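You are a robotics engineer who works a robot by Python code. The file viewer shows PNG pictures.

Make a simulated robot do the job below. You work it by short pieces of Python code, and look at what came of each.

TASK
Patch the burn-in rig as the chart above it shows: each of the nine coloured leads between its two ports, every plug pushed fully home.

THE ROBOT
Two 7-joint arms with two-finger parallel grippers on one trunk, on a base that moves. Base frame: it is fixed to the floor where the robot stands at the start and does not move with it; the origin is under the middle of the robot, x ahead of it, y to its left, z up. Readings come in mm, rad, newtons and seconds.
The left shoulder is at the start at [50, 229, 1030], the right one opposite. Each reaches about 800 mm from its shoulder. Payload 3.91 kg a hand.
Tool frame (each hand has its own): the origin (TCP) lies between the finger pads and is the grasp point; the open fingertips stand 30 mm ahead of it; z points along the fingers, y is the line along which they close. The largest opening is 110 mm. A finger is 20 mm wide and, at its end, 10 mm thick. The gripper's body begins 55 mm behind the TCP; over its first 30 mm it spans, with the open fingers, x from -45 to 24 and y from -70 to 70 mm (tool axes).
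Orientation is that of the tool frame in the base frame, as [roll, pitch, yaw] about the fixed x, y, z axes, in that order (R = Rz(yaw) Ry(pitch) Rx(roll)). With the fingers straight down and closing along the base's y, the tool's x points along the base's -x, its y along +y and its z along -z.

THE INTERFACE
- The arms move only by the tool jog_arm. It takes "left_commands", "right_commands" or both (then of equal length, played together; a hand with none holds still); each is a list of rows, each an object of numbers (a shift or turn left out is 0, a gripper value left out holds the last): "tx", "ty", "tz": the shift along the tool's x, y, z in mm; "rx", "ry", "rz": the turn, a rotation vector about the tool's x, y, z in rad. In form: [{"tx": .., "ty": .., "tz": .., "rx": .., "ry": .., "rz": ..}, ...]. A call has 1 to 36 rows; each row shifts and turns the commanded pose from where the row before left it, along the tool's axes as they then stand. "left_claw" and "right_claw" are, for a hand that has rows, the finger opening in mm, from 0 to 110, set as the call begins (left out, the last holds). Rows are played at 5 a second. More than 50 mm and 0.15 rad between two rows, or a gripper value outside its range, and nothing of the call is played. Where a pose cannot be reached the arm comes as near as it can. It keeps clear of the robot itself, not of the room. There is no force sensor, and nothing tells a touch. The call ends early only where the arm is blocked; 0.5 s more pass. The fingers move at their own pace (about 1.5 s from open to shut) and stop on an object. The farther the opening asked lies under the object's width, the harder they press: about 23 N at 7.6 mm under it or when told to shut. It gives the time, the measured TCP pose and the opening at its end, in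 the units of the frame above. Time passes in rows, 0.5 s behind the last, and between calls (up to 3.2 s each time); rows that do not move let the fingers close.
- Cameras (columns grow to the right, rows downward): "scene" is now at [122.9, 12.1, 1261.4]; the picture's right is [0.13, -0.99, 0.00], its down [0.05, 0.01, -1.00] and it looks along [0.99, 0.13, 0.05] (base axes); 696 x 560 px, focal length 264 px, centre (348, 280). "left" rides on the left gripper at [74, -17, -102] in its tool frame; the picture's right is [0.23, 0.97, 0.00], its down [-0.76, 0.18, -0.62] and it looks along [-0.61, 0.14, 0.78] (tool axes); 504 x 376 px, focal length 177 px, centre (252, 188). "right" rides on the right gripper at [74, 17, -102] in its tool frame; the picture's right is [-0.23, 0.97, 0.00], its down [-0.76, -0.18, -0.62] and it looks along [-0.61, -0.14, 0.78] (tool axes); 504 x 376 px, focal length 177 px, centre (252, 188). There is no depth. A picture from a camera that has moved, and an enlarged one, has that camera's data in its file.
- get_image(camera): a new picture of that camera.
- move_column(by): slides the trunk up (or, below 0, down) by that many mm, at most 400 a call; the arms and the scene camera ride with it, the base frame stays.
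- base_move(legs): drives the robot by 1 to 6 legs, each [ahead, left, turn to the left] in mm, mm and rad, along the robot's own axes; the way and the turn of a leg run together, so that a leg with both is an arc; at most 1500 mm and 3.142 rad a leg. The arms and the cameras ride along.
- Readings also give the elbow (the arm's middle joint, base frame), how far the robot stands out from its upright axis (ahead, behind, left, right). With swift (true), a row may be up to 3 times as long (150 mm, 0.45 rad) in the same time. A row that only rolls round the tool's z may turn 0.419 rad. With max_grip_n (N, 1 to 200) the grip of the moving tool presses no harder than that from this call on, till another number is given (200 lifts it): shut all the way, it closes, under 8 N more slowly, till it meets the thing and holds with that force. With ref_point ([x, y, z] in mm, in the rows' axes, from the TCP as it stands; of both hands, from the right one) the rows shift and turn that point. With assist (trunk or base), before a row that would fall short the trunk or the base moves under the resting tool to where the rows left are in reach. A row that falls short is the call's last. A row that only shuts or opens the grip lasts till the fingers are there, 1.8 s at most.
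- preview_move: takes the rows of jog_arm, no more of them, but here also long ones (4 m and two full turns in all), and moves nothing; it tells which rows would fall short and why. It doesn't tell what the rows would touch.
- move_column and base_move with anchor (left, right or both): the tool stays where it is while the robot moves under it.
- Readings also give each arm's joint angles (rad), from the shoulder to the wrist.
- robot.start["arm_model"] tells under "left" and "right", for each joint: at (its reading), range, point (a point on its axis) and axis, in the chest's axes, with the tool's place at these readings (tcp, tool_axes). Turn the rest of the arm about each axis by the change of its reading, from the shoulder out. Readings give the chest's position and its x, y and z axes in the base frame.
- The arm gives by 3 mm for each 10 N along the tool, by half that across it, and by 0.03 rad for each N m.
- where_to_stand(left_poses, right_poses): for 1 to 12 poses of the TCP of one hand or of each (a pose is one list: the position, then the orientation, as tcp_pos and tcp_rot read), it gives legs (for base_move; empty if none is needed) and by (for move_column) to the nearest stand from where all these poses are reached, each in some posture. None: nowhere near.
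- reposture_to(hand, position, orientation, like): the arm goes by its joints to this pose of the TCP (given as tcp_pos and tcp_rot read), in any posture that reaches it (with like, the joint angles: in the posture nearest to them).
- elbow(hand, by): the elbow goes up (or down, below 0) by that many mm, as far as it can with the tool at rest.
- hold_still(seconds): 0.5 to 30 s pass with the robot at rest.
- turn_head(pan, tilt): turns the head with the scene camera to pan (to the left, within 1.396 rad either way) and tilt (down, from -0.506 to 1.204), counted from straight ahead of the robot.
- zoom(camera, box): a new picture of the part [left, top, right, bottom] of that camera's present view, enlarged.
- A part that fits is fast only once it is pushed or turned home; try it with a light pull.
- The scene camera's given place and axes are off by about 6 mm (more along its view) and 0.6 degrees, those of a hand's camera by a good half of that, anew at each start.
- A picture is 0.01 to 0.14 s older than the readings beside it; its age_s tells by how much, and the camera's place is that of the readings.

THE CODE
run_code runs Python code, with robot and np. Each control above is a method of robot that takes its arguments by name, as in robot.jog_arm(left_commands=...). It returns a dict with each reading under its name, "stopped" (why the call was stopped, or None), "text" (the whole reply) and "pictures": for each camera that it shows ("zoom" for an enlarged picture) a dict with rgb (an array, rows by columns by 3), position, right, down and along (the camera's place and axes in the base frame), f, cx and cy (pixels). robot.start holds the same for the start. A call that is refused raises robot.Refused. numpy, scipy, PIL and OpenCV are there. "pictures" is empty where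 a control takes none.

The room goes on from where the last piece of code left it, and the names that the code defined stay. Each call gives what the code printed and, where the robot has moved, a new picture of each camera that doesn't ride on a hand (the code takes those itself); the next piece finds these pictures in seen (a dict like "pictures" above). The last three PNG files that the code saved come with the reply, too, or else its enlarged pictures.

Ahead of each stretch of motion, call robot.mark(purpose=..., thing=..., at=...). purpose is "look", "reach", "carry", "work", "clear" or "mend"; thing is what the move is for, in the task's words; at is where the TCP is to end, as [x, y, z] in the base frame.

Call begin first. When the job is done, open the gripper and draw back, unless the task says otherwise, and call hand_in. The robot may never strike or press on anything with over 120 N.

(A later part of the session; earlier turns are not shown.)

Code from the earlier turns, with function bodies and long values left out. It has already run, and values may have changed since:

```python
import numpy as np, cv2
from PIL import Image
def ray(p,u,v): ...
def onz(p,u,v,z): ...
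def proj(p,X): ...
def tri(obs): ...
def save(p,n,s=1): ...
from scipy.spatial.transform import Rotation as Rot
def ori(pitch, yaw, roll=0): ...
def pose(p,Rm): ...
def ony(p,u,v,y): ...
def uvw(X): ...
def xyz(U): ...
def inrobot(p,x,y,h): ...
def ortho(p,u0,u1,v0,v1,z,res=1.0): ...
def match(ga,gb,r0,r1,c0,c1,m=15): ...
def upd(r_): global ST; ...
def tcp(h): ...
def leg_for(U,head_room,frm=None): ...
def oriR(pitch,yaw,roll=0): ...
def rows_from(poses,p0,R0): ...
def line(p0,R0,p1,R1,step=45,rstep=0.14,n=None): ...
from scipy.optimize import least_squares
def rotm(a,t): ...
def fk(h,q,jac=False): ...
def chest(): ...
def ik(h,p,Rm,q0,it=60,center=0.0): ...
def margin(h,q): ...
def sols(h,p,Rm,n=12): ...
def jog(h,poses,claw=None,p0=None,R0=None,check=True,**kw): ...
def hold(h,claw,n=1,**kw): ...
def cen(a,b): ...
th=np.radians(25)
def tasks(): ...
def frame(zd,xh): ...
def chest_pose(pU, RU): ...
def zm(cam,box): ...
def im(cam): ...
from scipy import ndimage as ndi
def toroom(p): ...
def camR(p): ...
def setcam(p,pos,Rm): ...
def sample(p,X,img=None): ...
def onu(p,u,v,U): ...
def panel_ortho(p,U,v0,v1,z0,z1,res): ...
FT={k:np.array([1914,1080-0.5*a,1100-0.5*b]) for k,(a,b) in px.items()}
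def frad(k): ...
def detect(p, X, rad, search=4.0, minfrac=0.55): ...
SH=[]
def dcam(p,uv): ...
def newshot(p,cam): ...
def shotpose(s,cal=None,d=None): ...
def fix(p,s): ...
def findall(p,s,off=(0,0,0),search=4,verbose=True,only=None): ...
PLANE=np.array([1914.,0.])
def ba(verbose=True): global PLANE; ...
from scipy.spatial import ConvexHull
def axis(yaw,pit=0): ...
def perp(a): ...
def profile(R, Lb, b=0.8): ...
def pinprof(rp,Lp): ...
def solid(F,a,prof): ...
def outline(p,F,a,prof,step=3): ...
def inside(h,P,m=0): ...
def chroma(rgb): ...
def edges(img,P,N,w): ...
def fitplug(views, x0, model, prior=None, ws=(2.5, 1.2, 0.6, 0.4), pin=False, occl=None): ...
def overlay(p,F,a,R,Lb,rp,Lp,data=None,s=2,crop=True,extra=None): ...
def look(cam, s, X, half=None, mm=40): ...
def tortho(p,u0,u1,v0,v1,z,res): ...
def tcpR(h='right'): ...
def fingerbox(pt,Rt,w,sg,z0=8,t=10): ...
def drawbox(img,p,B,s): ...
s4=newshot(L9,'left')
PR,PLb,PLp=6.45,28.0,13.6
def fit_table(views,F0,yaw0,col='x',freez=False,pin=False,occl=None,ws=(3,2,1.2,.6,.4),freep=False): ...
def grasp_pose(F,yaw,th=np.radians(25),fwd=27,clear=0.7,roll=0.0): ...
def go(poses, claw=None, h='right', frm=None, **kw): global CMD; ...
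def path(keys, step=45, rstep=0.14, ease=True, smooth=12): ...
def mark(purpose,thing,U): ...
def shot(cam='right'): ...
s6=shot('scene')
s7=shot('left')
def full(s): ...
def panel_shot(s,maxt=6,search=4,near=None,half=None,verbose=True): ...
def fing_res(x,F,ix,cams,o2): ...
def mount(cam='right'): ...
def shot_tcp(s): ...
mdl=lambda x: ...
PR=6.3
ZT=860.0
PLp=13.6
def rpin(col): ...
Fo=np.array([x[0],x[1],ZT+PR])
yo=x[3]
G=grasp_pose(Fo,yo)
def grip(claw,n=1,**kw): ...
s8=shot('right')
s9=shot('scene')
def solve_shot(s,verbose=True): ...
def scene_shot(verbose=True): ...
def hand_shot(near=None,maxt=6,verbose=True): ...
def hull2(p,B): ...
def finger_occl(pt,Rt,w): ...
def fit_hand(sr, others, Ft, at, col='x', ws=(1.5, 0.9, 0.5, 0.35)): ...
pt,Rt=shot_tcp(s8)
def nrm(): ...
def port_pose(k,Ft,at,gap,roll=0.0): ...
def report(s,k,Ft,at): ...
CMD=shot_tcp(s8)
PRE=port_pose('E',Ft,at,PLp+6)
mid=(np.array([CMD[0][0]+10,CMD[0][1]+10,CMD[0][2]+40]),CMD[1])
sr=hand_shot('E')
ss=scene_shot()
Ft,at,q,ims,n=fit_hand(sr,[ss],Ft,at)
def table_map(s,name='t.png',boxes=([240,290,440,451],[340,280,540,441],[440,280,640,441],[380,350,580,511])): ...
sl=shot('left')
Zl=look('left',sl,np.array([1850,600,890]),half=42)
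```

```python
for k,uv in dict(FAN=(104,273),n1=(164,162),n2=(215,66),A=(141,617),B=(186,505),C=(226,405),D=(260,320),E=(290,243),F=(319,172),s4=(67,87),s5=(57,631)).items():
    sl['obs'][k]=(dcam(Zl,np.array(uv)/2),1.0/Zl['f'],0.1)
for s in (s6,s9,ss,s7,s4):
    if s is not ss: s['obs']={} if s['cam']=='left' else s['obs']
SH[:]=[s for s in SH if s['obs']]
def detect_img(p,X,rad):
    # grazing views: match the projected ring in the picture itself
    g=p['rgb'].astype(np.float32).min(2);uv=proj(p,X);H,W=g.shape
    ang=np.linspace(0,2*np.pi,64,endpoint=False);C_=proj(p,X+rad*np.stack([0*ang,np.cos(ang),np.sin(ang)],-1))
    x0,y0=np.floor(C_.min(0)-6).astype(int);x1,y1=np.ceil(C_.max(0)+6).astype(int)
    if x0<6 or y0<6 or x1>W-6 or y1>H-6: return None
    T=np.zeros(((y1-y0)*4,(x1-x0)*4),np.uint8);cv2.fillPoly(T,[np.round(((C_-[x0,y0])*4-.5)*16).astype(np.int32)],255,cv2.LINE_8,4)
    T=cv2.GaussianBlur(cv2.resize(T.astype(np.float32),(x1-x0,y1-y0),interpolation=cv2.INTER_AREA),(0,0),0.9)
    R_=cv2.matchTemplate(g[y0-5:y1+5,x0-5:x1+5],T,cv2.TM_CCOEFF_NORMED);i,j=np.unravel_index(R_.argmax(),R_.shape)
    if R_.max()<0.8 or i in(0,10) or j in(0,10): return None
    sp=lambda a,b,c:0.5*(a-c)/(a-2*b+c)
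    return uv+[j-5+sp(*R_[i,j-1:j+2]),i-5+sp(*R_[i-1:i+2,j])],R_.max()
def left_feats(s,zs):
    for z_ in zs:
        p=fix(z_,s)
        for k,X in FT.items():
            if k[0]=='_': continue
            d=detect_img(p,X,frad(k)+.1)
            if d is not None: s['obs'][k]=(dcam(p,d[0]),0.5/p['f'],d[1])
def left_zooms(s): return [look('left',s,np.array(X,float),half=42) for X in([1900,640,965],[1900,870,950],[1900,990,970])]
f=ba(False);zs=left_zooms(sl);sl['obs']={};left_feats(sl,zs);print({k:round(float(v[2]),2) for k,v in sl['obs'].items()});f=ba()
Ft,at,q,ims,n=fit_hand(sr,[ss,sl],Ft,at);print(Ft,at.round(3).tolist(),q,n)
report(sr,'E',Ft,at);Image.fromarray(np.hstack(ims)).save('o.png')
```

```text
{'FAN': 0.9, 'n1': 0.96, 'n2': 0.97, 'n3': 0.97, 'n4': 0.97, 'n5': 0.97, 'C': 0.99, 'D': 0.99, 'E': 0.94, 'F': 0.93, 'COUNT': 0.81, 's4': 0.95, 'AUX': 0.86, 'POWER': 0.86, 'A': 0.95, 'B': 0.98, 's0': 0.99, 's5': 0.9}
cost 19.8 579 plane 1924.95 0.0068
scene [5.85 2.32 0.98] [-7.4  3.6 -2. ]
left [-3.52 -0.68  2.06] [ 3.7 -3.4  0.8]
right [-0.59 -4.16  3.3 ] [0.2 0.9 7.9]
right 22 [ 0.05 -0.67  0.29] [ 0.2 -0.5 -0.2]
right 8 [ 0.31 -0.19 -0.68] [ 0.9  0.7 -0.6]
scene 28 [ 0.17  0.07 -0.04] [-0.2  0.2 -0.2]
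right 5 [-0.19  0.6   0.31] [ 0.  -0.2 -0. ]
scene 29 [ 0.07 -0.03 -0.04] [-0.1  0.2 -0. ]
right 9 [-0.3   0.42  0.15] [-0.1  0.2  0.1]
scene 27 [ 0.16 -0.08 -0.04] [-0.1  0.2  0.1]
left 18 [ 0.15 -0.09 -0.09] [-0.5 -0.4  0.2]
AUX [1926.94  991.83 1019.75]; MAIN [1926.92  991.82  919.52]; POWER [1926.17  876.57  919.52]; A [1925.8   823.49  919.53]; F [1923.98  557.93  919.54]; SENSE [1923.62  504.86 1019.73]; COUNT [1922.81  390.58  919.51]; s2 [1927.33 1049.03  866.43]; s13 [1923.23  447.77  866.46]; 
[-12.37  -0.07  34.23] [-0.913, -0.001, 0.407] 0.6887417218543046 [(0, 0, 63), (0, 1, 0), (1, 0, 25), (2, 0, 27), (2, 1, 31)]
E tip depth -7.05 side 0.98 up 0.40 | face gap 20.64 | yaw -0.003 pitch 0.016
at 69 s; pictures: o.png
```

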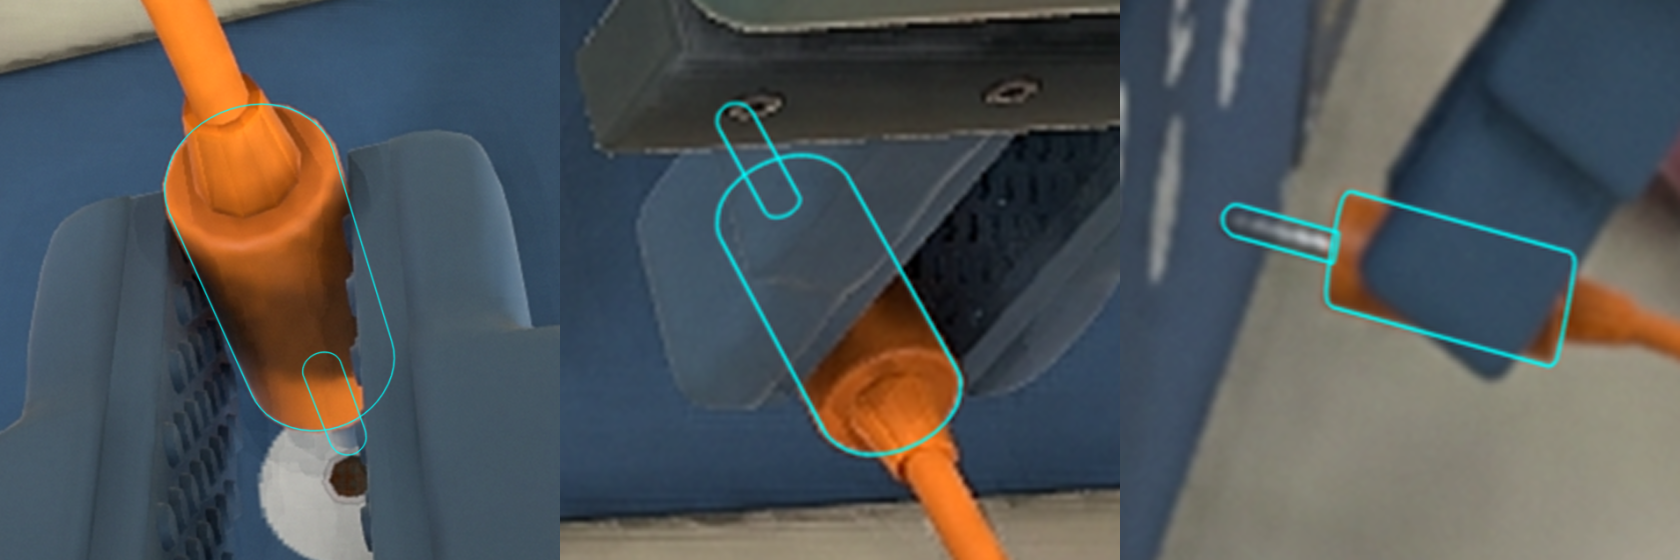

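```python
CMD=shot_tcp(sr)
mark('work','orange lead, push plug home in E',port_pose('E',Ft,at,0)[0])
go([port_pose('E',Ft,at,g) for g in (18,15,12,8,4,0)])
def allshots(k,col='x',scene=True,ws=(1.5,.9,.5,.35)):
    global sr,ss,sl,Ft,at
    sr=hand_shot(k,verbose=False);sl=shot('left');left_feats(sl,left_zooms(sl));solve_shot(sl,False);oth=[sl]
    if scene: ss=scene_shot(False);oth=[ss,sl]
    Ft,at,q,ims,n=fit_hand(sr,oth,Ft,at,col,ws=ws);print('in hand',Ft,at.round(3).tolist(),'q',round(q,2),n,'feat',len(sr['obs']),len(sl['obs']),'tcp-cmd',shot_tcp(sr)[0]-CMD[0])
    report(sr,k,Ft,at);Image.fromarray(np.hstack(ims)).save('o.png')
allshots('E')
save(look('left',sl,np.array([1880,600,900]),half=42),'l.png',2)
```

```text
t 70.5 at [1895.7   612.83  947.9 ] read-cmd [-3.41  1.62  2.15] [ 3.  8. -2.] w 11.6 stopped None q [1.36, 0.83, -1.49, 1.37, 1.22, -1.13, 0.61]
in hand [-12.2   -0.09  34.53] [-0.907, -0.001, 0.421] q 0.85 [(0, 0, 62), (1, 0, 26), (2, 0, 28), (2, 1, 21)] feat 10 5 tcp-cmd [-4.29 -0.02  0.73]
E tip depth 9.03 side -0.02 up -0.19 | face gap 4.56 | yaw -0.000 pitch -0.025
at 71 s; pictures: scene, o.png, l.png
```

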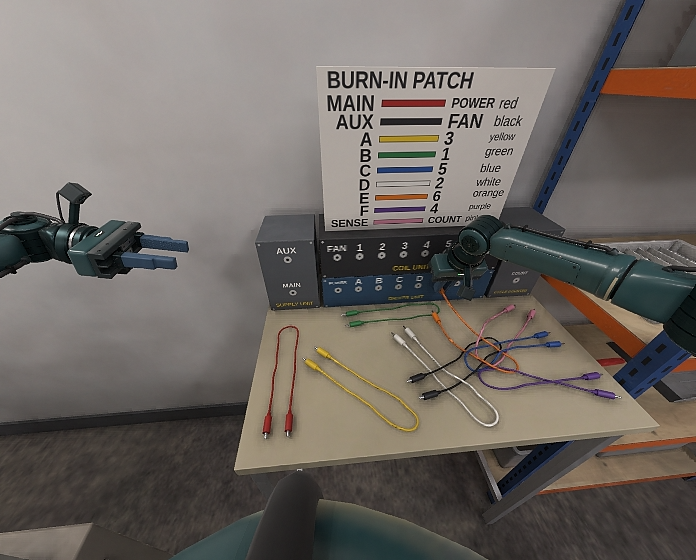

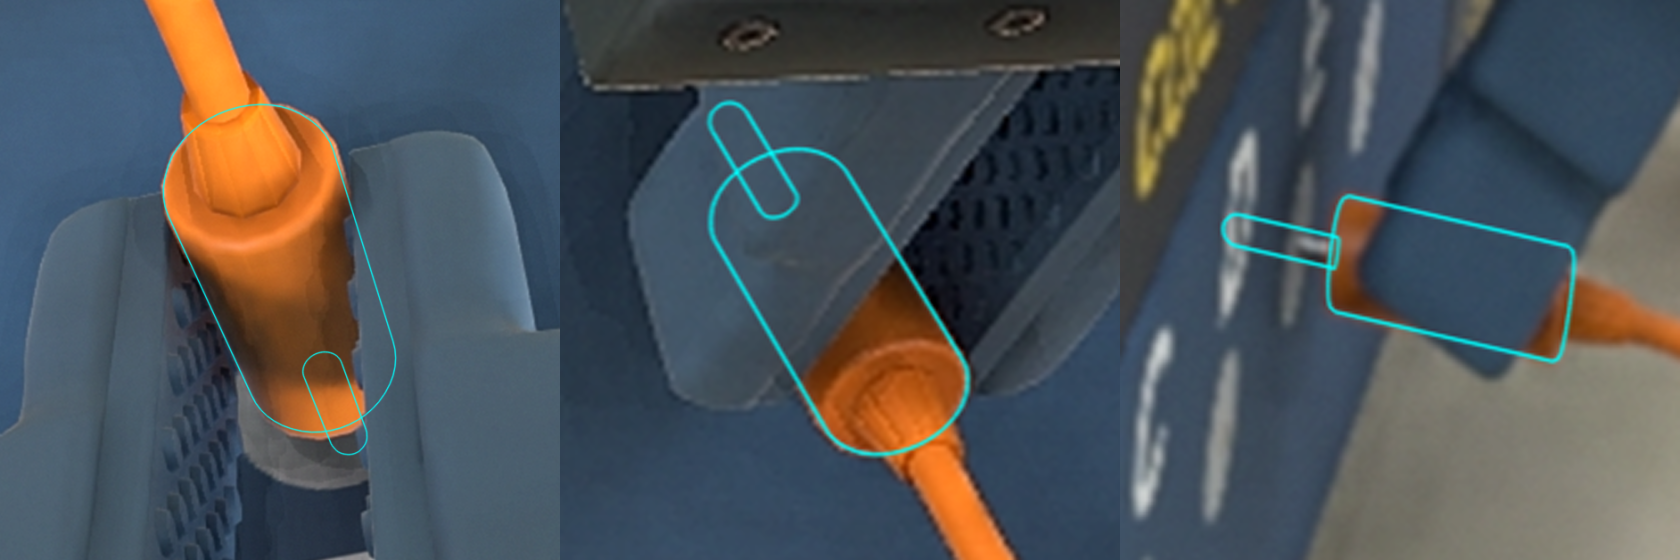

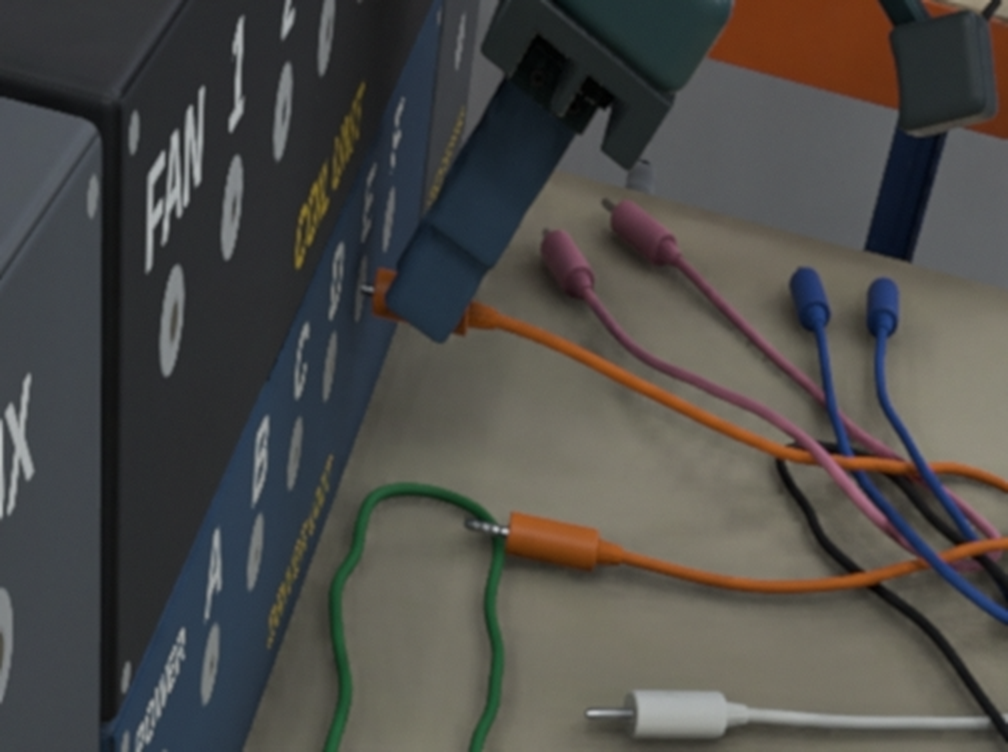

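```python
def push(d,n=3,dpit=0.0,dz=0.0,dside=0.0,claw=None,**kw):
    p0,R0=CMD;piv=p0+R0@Ft;side=np.cross([0,0,1],nrm());ps=[]
    for i in range(1,n+1):
        t=i/n;Q=Rot.from_rotvec(-side*dpit*t).as_matrix();ps.append((piv+Q@(p0-piv)+(nrm()*d+[0,0,dz]+side*dside)*t,Q@R0))
    return go(ps,claw=claw,**kw)
push(5,3,dpit=0.015)
allshots('E')
save(look('left',sl,np.array([1880,600,900]),half=42),'l.png',2)
```

```text
t 71.5 at [1897.78  611.56  946.9 ] read-cmd [-5.93  0.38  1.53] [-1. 16. -4.] w 11.6 stopped None q [1.36, 0.82, -1.49, 1.36, 1.21, -1.12, 0.61]
in hand [-12.35   0.03  33.87] [-0.918, 0.007, 0.395] q 0.75 [(0, 0, 62), (0, 1, 0), (1, 0, 26), (2, 0, 27), (2, 1, 18)] feat 10 7 tcp-cmd [-4.78  0.02  0.61]
E tip depth 13.34 side 0.21 up 0.83 | face gap 0.26 | yaw 0.008 pitch 0.016
at 72 s; pictures: scene, o.png, l.png
```

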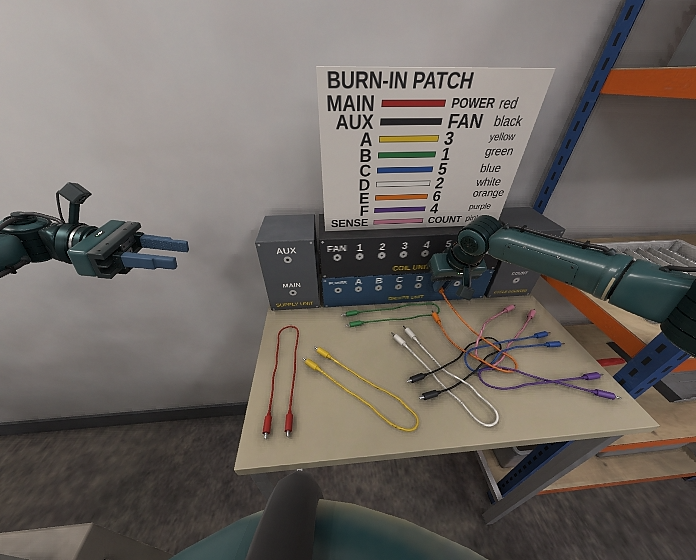

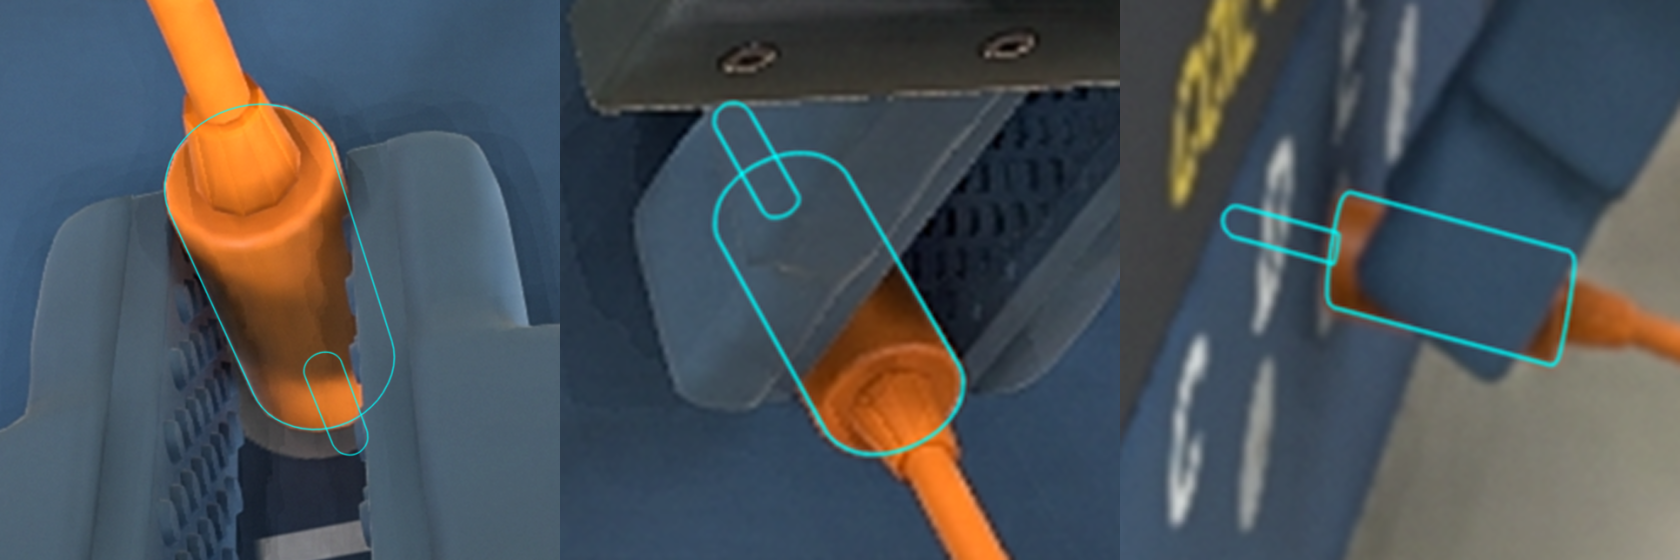

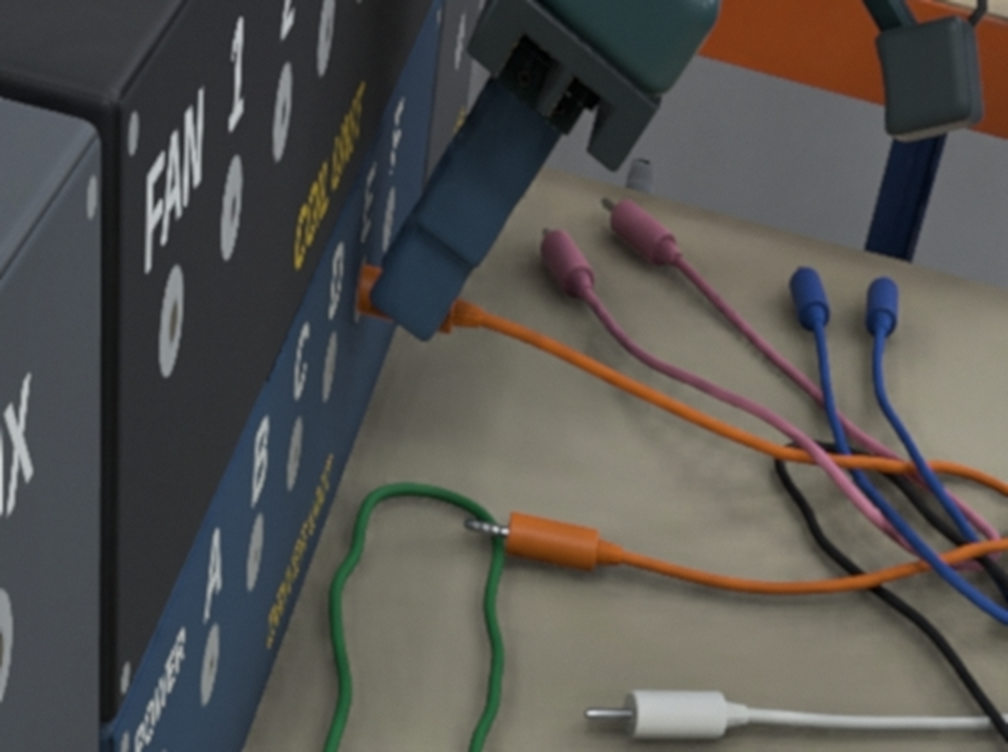

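```python
push(1.5,1)
allshots('E')
push(-8.3,3,dpit=-0.01)
allshots('E')
save(look('left',sl,np.array([1880,600,900]),half=42),'l.png',2)
```

```text
t 72.0 at [1897.88  611.57  946.9 ] read-cmd [-7.33  0.4   1.53] [-0. 16. -0.] w 11.6 stopped None q [1.36, 0.82, -1.49, 1.36, 1.21, -1.12, 0.61]
in hand [-12.3    0.44  33.41] [-0.922, 0.019, 0.387] q 0.77 [(0, 0, 63), (1, 0, 27), (2, 0, 26), (2, 1, 14)] feat 10 16 tcp-cmd [-6.25  0.03  0.64]
E tip depth 13.10 side 0.79 up 1.34 | face gap 0.49 | yaw 0.021 pitch 0.024
t 72.8 at [1897.79  611.46  946.8 ] read-cmd [0.63 0.24 1.18] [2. 2. 2.] w 11.6 stopped None q [1.36, 0.83, -1.49, 1.37, 1.21, -1.12, 0.61]
in hand [-12.71   0.2   34.1 ] [-0.922, 0.017, 0.388] q 0.77 [(0, 0, 63), (1, 0, 26), (2, 0, 27), (2, 1, 14)] feat 10 16 tcp-cmd [ 1.7  -0.14  0.31]
E tip depth 13.75 side 0.52 up 0.91 | face gap -0.16 | yaw 0.021 pitch 0.026
at 73 s; pictures: scene, o.png, l.png
```

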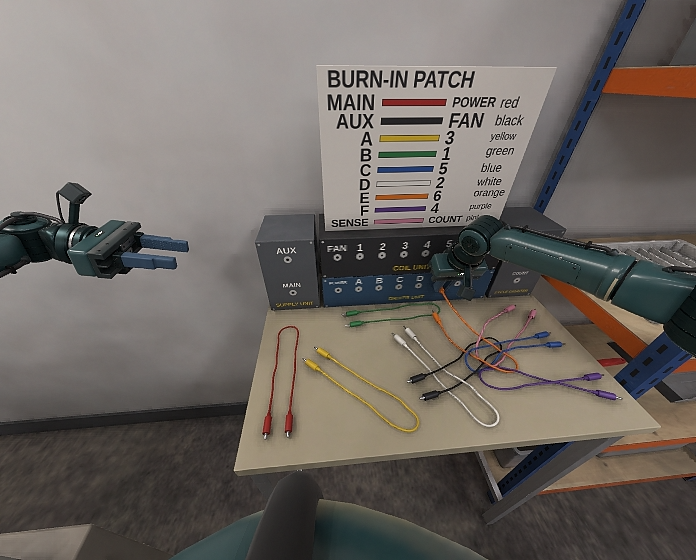

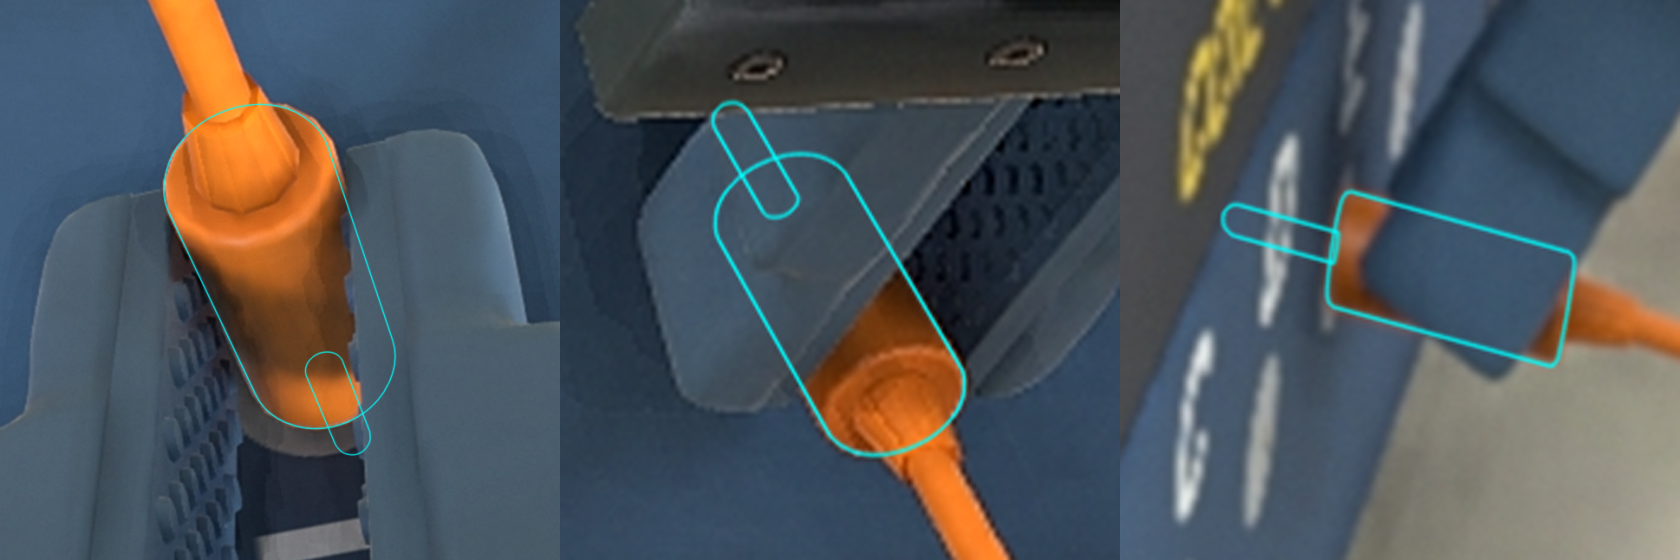

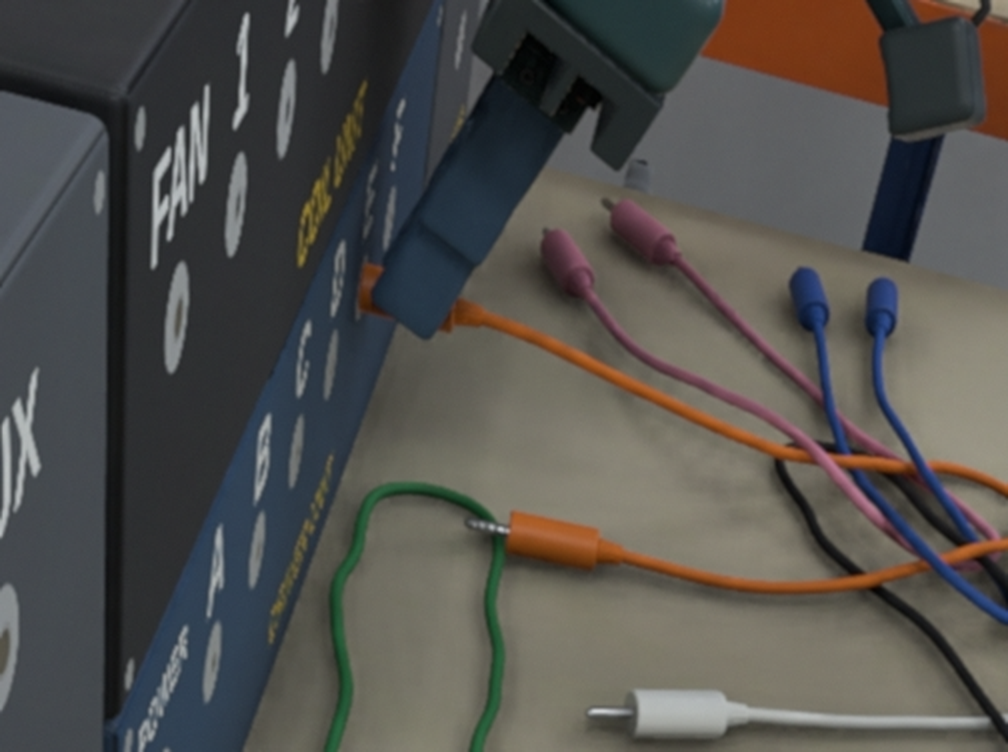

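```python
SHK=[s for s in SH]  # shots used in the calibration so far
def locate(F0,yaw0,col='x',shots=None,**kw):
    F0=np.array([F0[0],F0[1],ZT+PR if len(F0)<3 else F0[2]],float)
    views=[look(s['cam'],s,F0-axis(yaw0)*10,half=58 if s['cam']=='scene' else 42) for s in shots]
    x,q,ims=fit_table(views,F0,yaw0,col,**kw);print('plug',x.round(3).tolist(),'q',round(q,2))
    Image.fromarray(np.hstack(ims)).save('o.png');return x
x=locate([1665,350],-1.48,shots=[ss],pin=True)
```

```text
plug [1663.726, 353.717, 866.306, -1.503, 0.0] q 0.99
at 73 s; pictures: o.png
```

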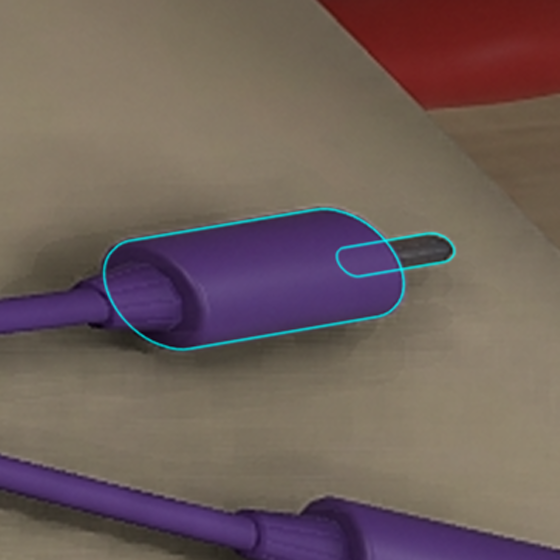

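```python
def release(thing,w=24):
    mark('clear',thing,CMD[0]+[-20,0,50]);grip(w)
def out_key(up=45,back=18): return (CMD[0]+[-back,0,up],CMD[1])
def to_hover(x,thing,via=(),h=25,claw=None,step=45,**kw):
    global G,Fg,yg,GK
    Fg,yg,GK=x[:3].copy(),x[3],kw;G=grasp_pose(Fg,yg,**kw);mark('reach',thing,G[0])
    keys=[CMD]+list(via)+[(G[0]+[0,0,h+30],G[1]),(G[0]+[0,0,h],G[1])]
    go(path(keys,step=step),claw=claw)
def refine(col='x',scene=True,maxt=4,**kw):
    global sr,ss,G,Fg,yg,CMD
    sr=hand_shot(maxt=maxt,verbose=False);sh=[sr]
    if scene: ss=scene_shot(False);sh.append(ss)
    pt,Rt=shot_tcp(sr);print('tcp-cmd',pt-CMD[0],'feat',len(sr['obs']))
    x=locate(Fg,yg,col,shots=sh,pin=True,occl=finger_occl(pt,Rt,sr['w']),ws=(2,1.2,.6,.4),**kw)
    Fg,yg=x[:3].copy(),x[3];G=grasp_pose(Fg,yg,**GK);CMD=(pt,Rt);return x
release('orange lead, plug in E')
to_hover(x,'purple lead, first plug',via=[out_key(),(np.array([1790,530,1000.]),ori(th,-0.6))])
x=refine();save(sr['img'],'r.png',2)
```

```text
t 73.3 w 23.8 at [1897.56  608.84  944.8 ] None
t 76.5 at [1661.33  379.91  917.1 ] read-cmd [-0.56 -0.74 -0.02] [ 5.  5. -4.] w 23.8 stopped None q [1.22, 1.48, -1.54, 1.81, 1.05, -1.42, 1.94]
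tcp-cmd [-0.94 -0.91 -0.99] feat 0
plug [1663.584, 353.805, 865.998, -1.532, 0.016] q 0.89
at 77 s; pictures: scene, o.png, r.png
```

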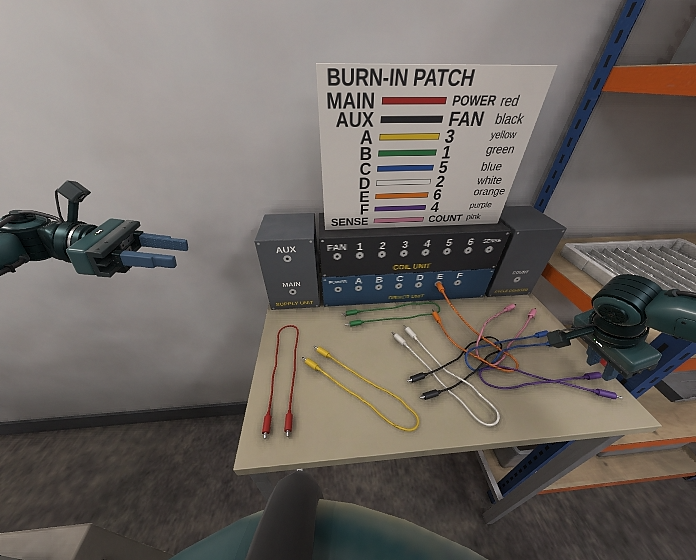

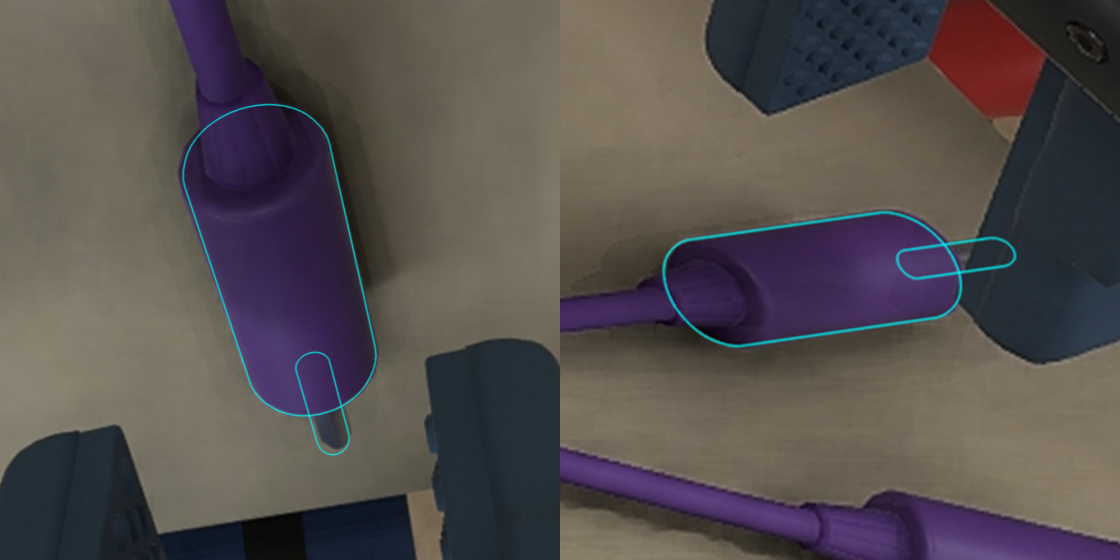

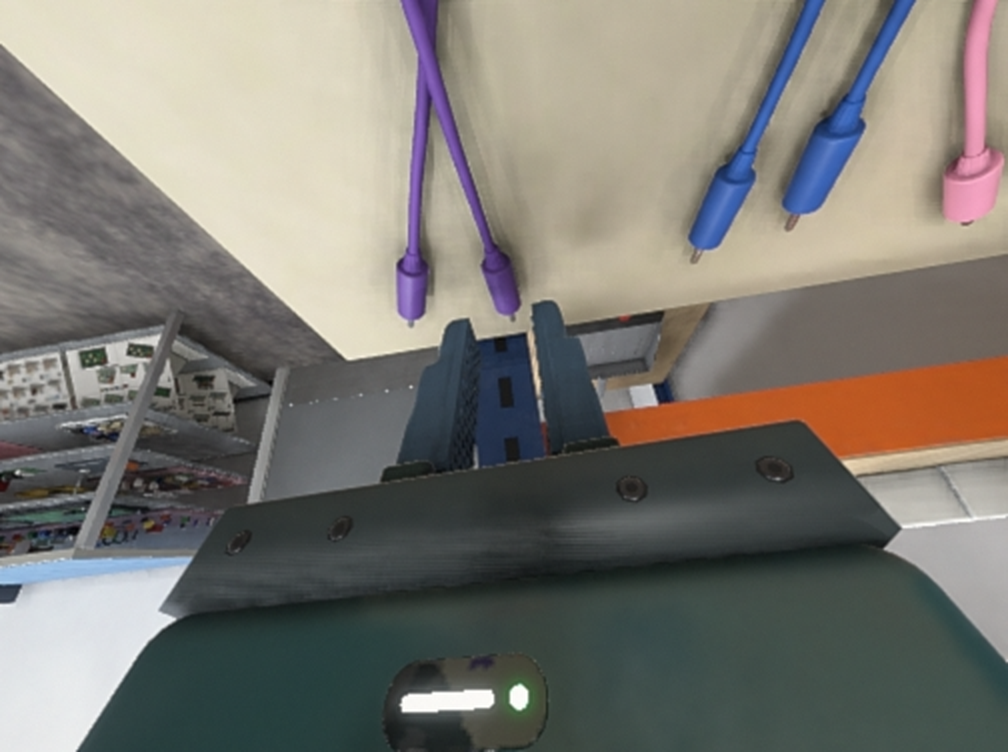

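```python
def refine(col='x',scene=False,maxt=4,**kw):
    global sr,ss,G,Fg,yg,CMD
    sr=hand_shot(maxt=maxt,verbose=False);sh=[sr]
    if scene: ss=scene_shot(False);sh.append(ss)
    pt,Rt=shot_tcp(sr);print('tcp-cmd',pt-CMD[0],'feat',len(sr['obs']))
    x=locate(Fg,yg,col,shots=sh,pin=True,occl=finger_occl(pt,Rt,sr['w']),ws=(2,1.2,.6,.4),**kw)
    Fg,yg=x[:3].copy(),x[3];G=grasp_pose(Fg,yg,**GK);CMD=(pt,Rt);return x
def take(col='x',show=True):
    global sr,Ft,at
    go(path([CMD,G],step=16,smooth=0));grip(0)
    sr=hand_shot(maxt=3,verbose=False);pt,Rt=shot_tcp(sr);Ft=Rt.T@(Fg-pt);Ft[1]=0;at=Rt.T@axis(yg);at[1]=0;at/=np.linalg.norm(at);F0=Ft.copy()
    Ft,at,q,ims,n=fit_hand(sr,[],Ft,at,col);print('tcp-G',pt-G[0],'expected',F0,'in hand',Ft,at.round(3).tolist(),'q',round(q,2),n)
    Image.fromarray(np.hstack(ims)).save('o2.png')
x=refine();take()
```

```text
tcp-cmd [0. 0. 0.] feat 0
plug [1663.874, 356.581, 867.751, -1.521, -0.02] q 0.99
t 77.4 at [1663.09  383.73  893.6 ] read-cmd [0.55 0.19 0.03] [-1.  3.  2.] w 23.8 stopped None q [1.18, 1.45, -1.56, 1.78, 1.02, -1.38, 1.99]
t 78.2 w 11.6 at [1663.28  383.85  893.7 ] None
tcp-G [ 0.09 -0.39 -0.68] expected [-13.4    0.    34.06] in hand [-13.78   0.17  35.32] [-0.907, -0.005, 0.422] q 1.0 [(0, 0, 60)]
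at 78 s; pictures: scene, o.png, o2.png
```

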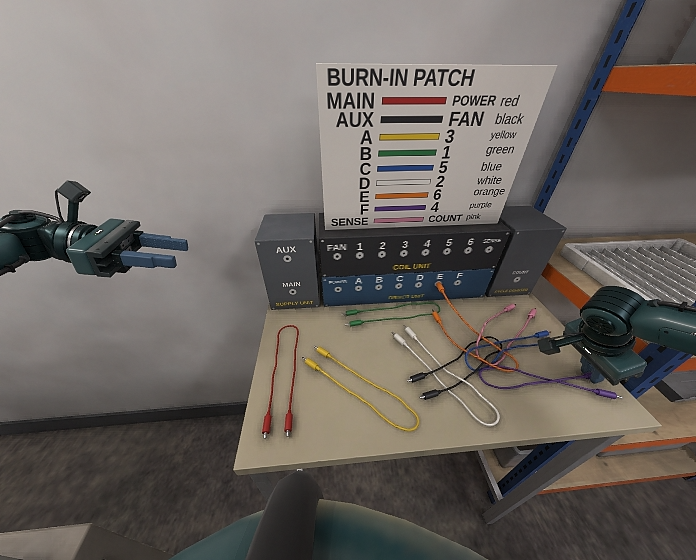

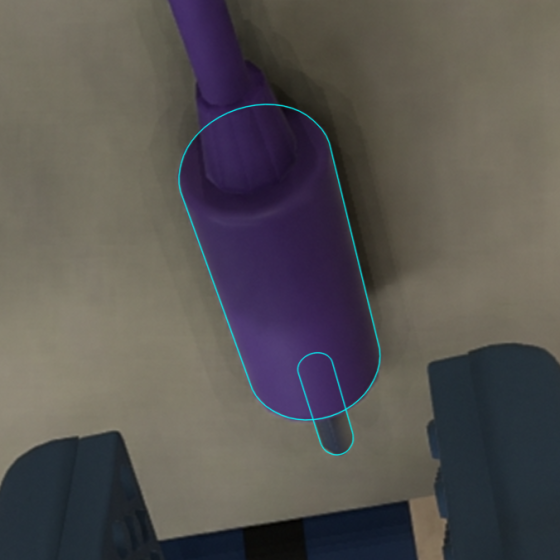

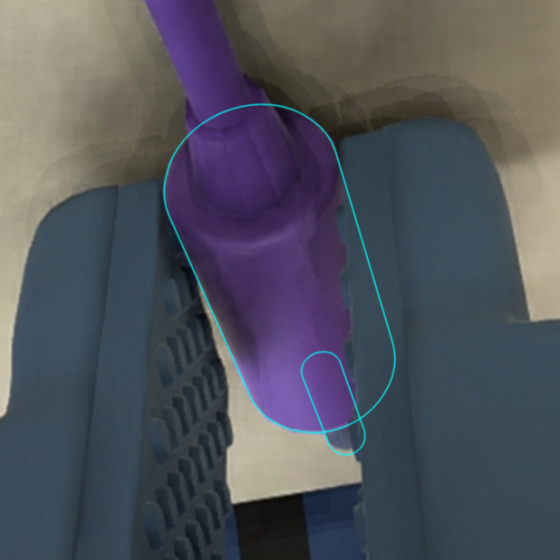

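```python
PR=6.35
def fitplug(views,x0,model,prior=None,ws=(2.5,1.2,0.6,0.4),pin=False,occl=None,pinmax=None):
    x=np.array(x0,float);imgs=[chroma(p['rgb']) for p in views]
    for w in ws:
        F,a,R,Lb,rp,Lp=model(x);data=[]
        for j,(p,img) in enumerate(zip(views,imgs)):
            sc=p['f']/((F-p['position'])@p['along']);H,W=img.shape[:2]
            hb=outline(p,F,a,profile(R,Lb))[2];hr=outline(p,F,a,[(-Lb,4.5),(-Lb-9,3.3),(-Lb-25,2.5)])[2];hp=outline(p,F,a,pinprof(rp,Lp))[2]
            inport=(F+a*Lp)[0]>PLANE[0]+PLANE[1]*(F[1]-700)-1
            for part in ((0,1) if pin and not inport else (0,)):
                P,N,_=outline(p,F,a,profile(R,Lb) if part==0 else pinprof(rp,Lp),max(1.5,sc*0.5))
                ok=(P[:,0]>3)&(P[:,0]<W-3)&(P[:,1]>3)&(P[:,1]<H-3)
                ok&= ~inside(hr,P,sc*.7)&~inside(hp,P,sc*.7) if part==0 else ~inside(hb,P,sc*.7)
                if occl is not None:
                    for ho in occl(p): ok&=~inside(ho,P,sc*1.0)
                if ok.sum()<3: continue
                E,g=edges(img,P[ok],N[ok],max(2.5,w*sc*(1 if part==0 else .6)));good=g>0.06
                if good.sum(): data.append((p,part,E[good],N[ok][good],sc,j))
        c_=max(1,w*2)
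        def raw(x):
            F,a,R,Lb,rp,Lp=model(x);out=[np.zeros(1)]
            for p,part,E,N,sc,j in data:
                uv=proj(p,solid(F,a,profile(R,Lb) if part==0 else pinprof(rp,Lp)))
                out.append(((uv@N.T).max(0)-(E*N).sum(1))/sc/0.15)
            return np.concatenate(out)
        def res(x):
            r_=raw(x);r_=np.sign(r_)*c_*np.sqrt(np.log1p((r_/c_)**2)+1e-18)*0.6
            return np.r_[r_,prior(x)] if prior is not None else r_
        x=least_squares(res,x,x_scale='jac').x
    return x,data,float(np.mean(np.abs(raw(x))<2))
def to_port(k,thing,via=(),step=32,gap=None,lift=(0,0,45),back=22,**kw):
    global PRE
    PRE=port_pose(k,Ft,at,PLp+5 if gap is None else gap,**kw);mark('carry',thing,port_pose(k,Ft,at,0,**kw)[0])
    keys=[CMD]+([(CMD[0]+lift,CMD[1])] if lift is not None else [])+list(via)+[(PRE[0]-nrm()*back,PRE[1]),PRE]
    go(path(keys,step=step))
to_port('F','purple lead, plug to port F',via=[(np.array([1770,470,965.]),ori(th,-0.6))],step=36)
allshots('F');table_map(ss)
```

```text
t 81.5 at [1878.38  560.19  947.3 ] read-cmd [0.39 2.27 1.55] [ 0. -3. -3.] w 11.8 stopped None q [1.34, 0.97, -1.48, 1.42, 1.24, -1.07, 0.53]
in hand [-15.08  -0.2   36.98] [-0.923, -0.007, 0.385] q 0.81 [(0, 0, 62), (1, 0, 17), (2, 0, 34), (2, 1, 23)] feat 8 14 tcp-cmd [1.08 0.39 0.2 ]
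F tip depth -1.98 side -0.04 up -0.07 | face gap 15.57 | yaw -0.003 pitch 0.043
at 82 s; pictures: scene, o.png, t.png
```

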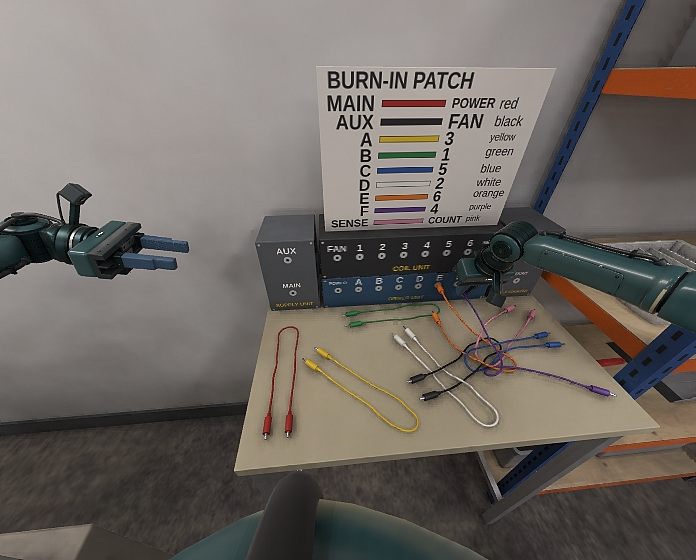

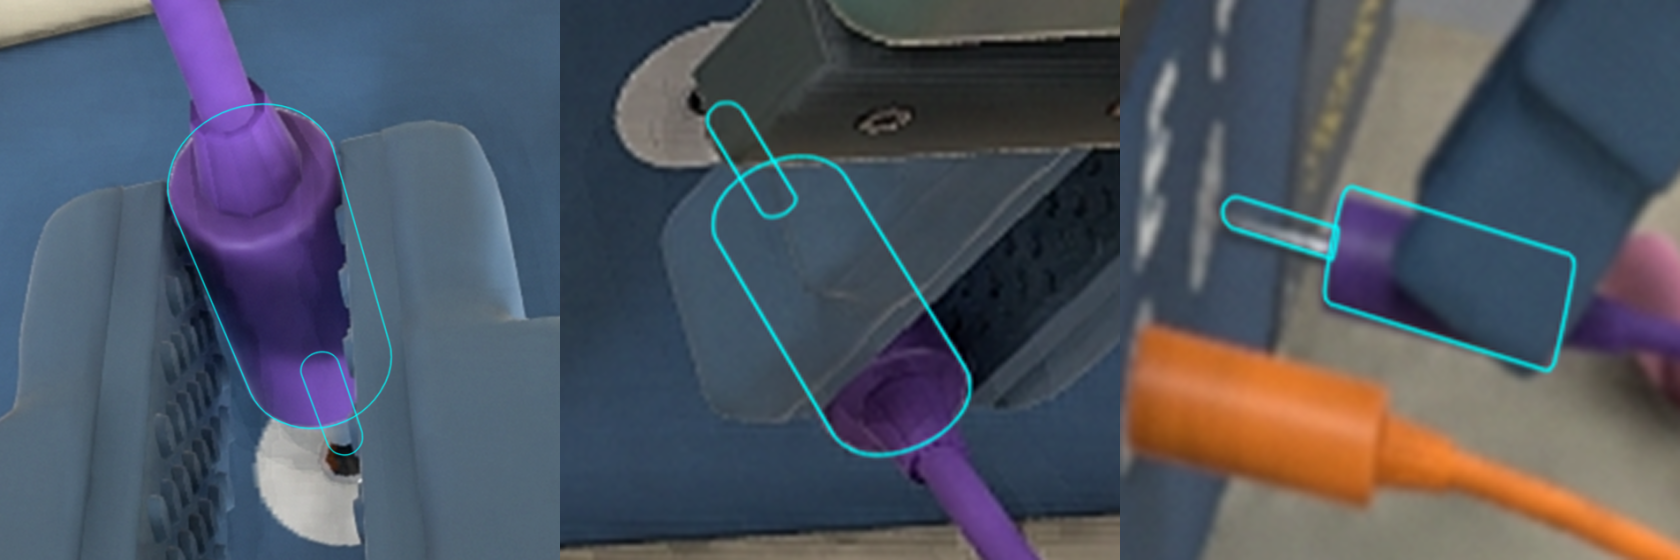

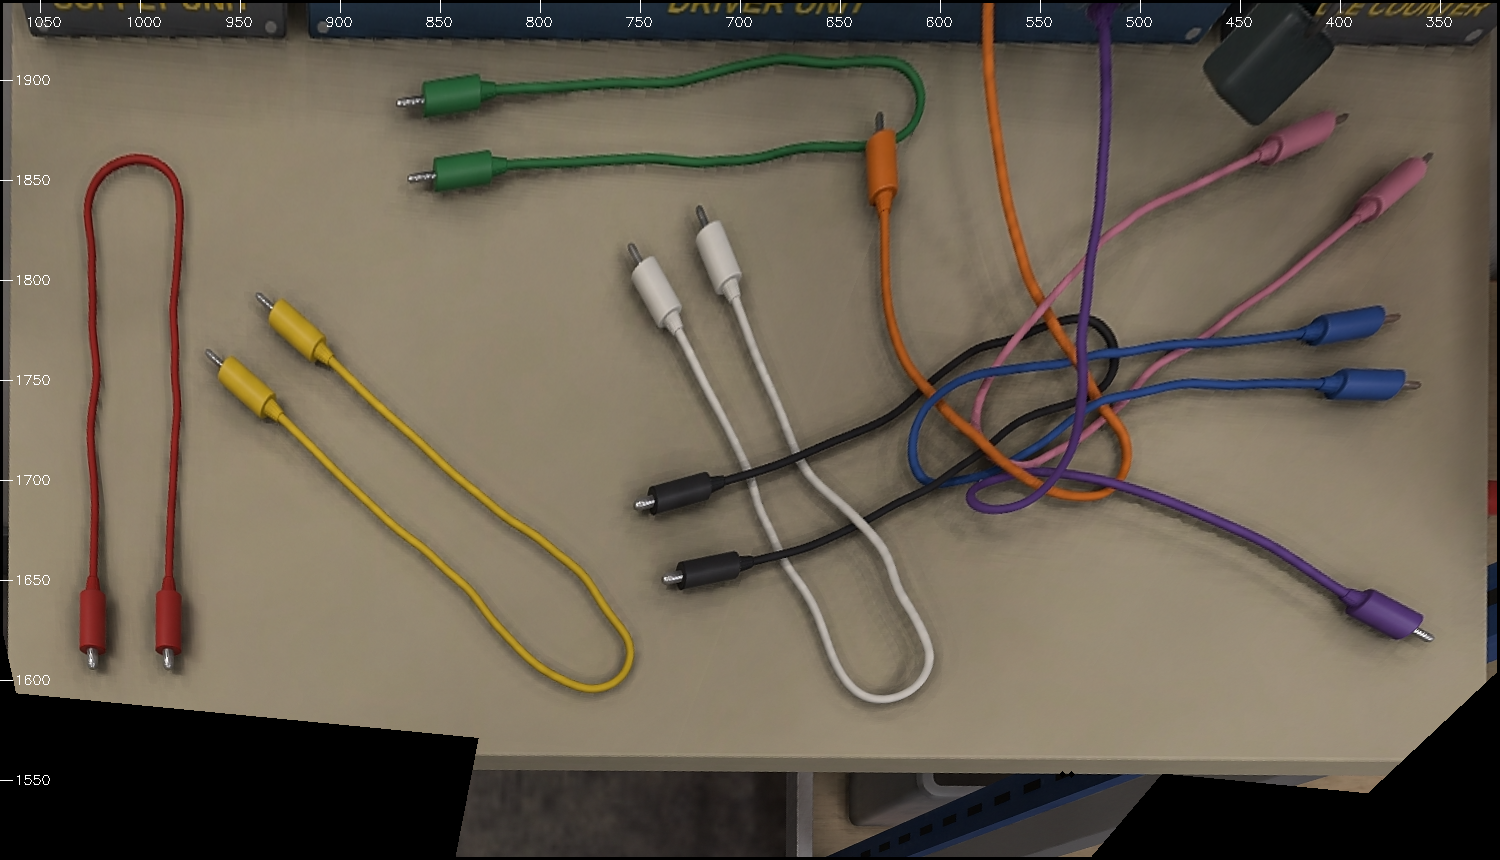

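```python
def insert(k,thing,over=6.5,pull=1.5,col='x',pit=0.012,**kw):
    global CMD
    CMD=shot_tcp(sr);mark('work',thing,port_pose(k,Ft,at,0,**kw)[0])
    g0=(FT[k]-CMD[0]-CMD[1]@Ft)@nrm();side=np.cross([0,0,1],nrm())
    def P(g,pt_):
        p,Rm=port_pose(k,Ft,at,g,**kw);piv=FT[k]-nrm()*max(g-PLp,0);Q=Rot.from_rotvec(-side*pt_).as_matrix();return piv+Q@(p-piv),Q@Rm
    ps=[P(max(PLp+1,g0-3),0),P(PLp-2,0),P(7,pit*.5),P(2,pit),P(-2.5,pit),P(-over,pit*1.3),P(-over,pit*1.3),P(-2,pit*.5),P(pull,0)]
    go(ps);allshots(k,col)
insert('F','purple lead, push plug home in F')
save(look('left',sl,np.array([1880,580,900]),half=42),'l.png',2)
```

```text
t 83.9 at [1894.69  557.55  948.5 ] read-cmd [ 0.36 -0.6   0.65] [-4. -1.  3.] w 11.6 stopped None q [1.39, 0.9, -1.51, 1.31, 1.31, -1.1, 0.46]
in hand [-14.96  -0.14  36.36] [-0.922, -0.005, 0.387] q 0.8 [(0, 0, 61), (1, 0, 18), (2, 0, 36)] feat 9 14 tcp-cmd [ 1.21 -0.14 -0.16]
F tip depth 13.00 side -0.02 up 0.39 | face gap 0.59 | yaw 0.005 pitch -0.001
at 84 s; pictures: scene, o.png, l.png
```

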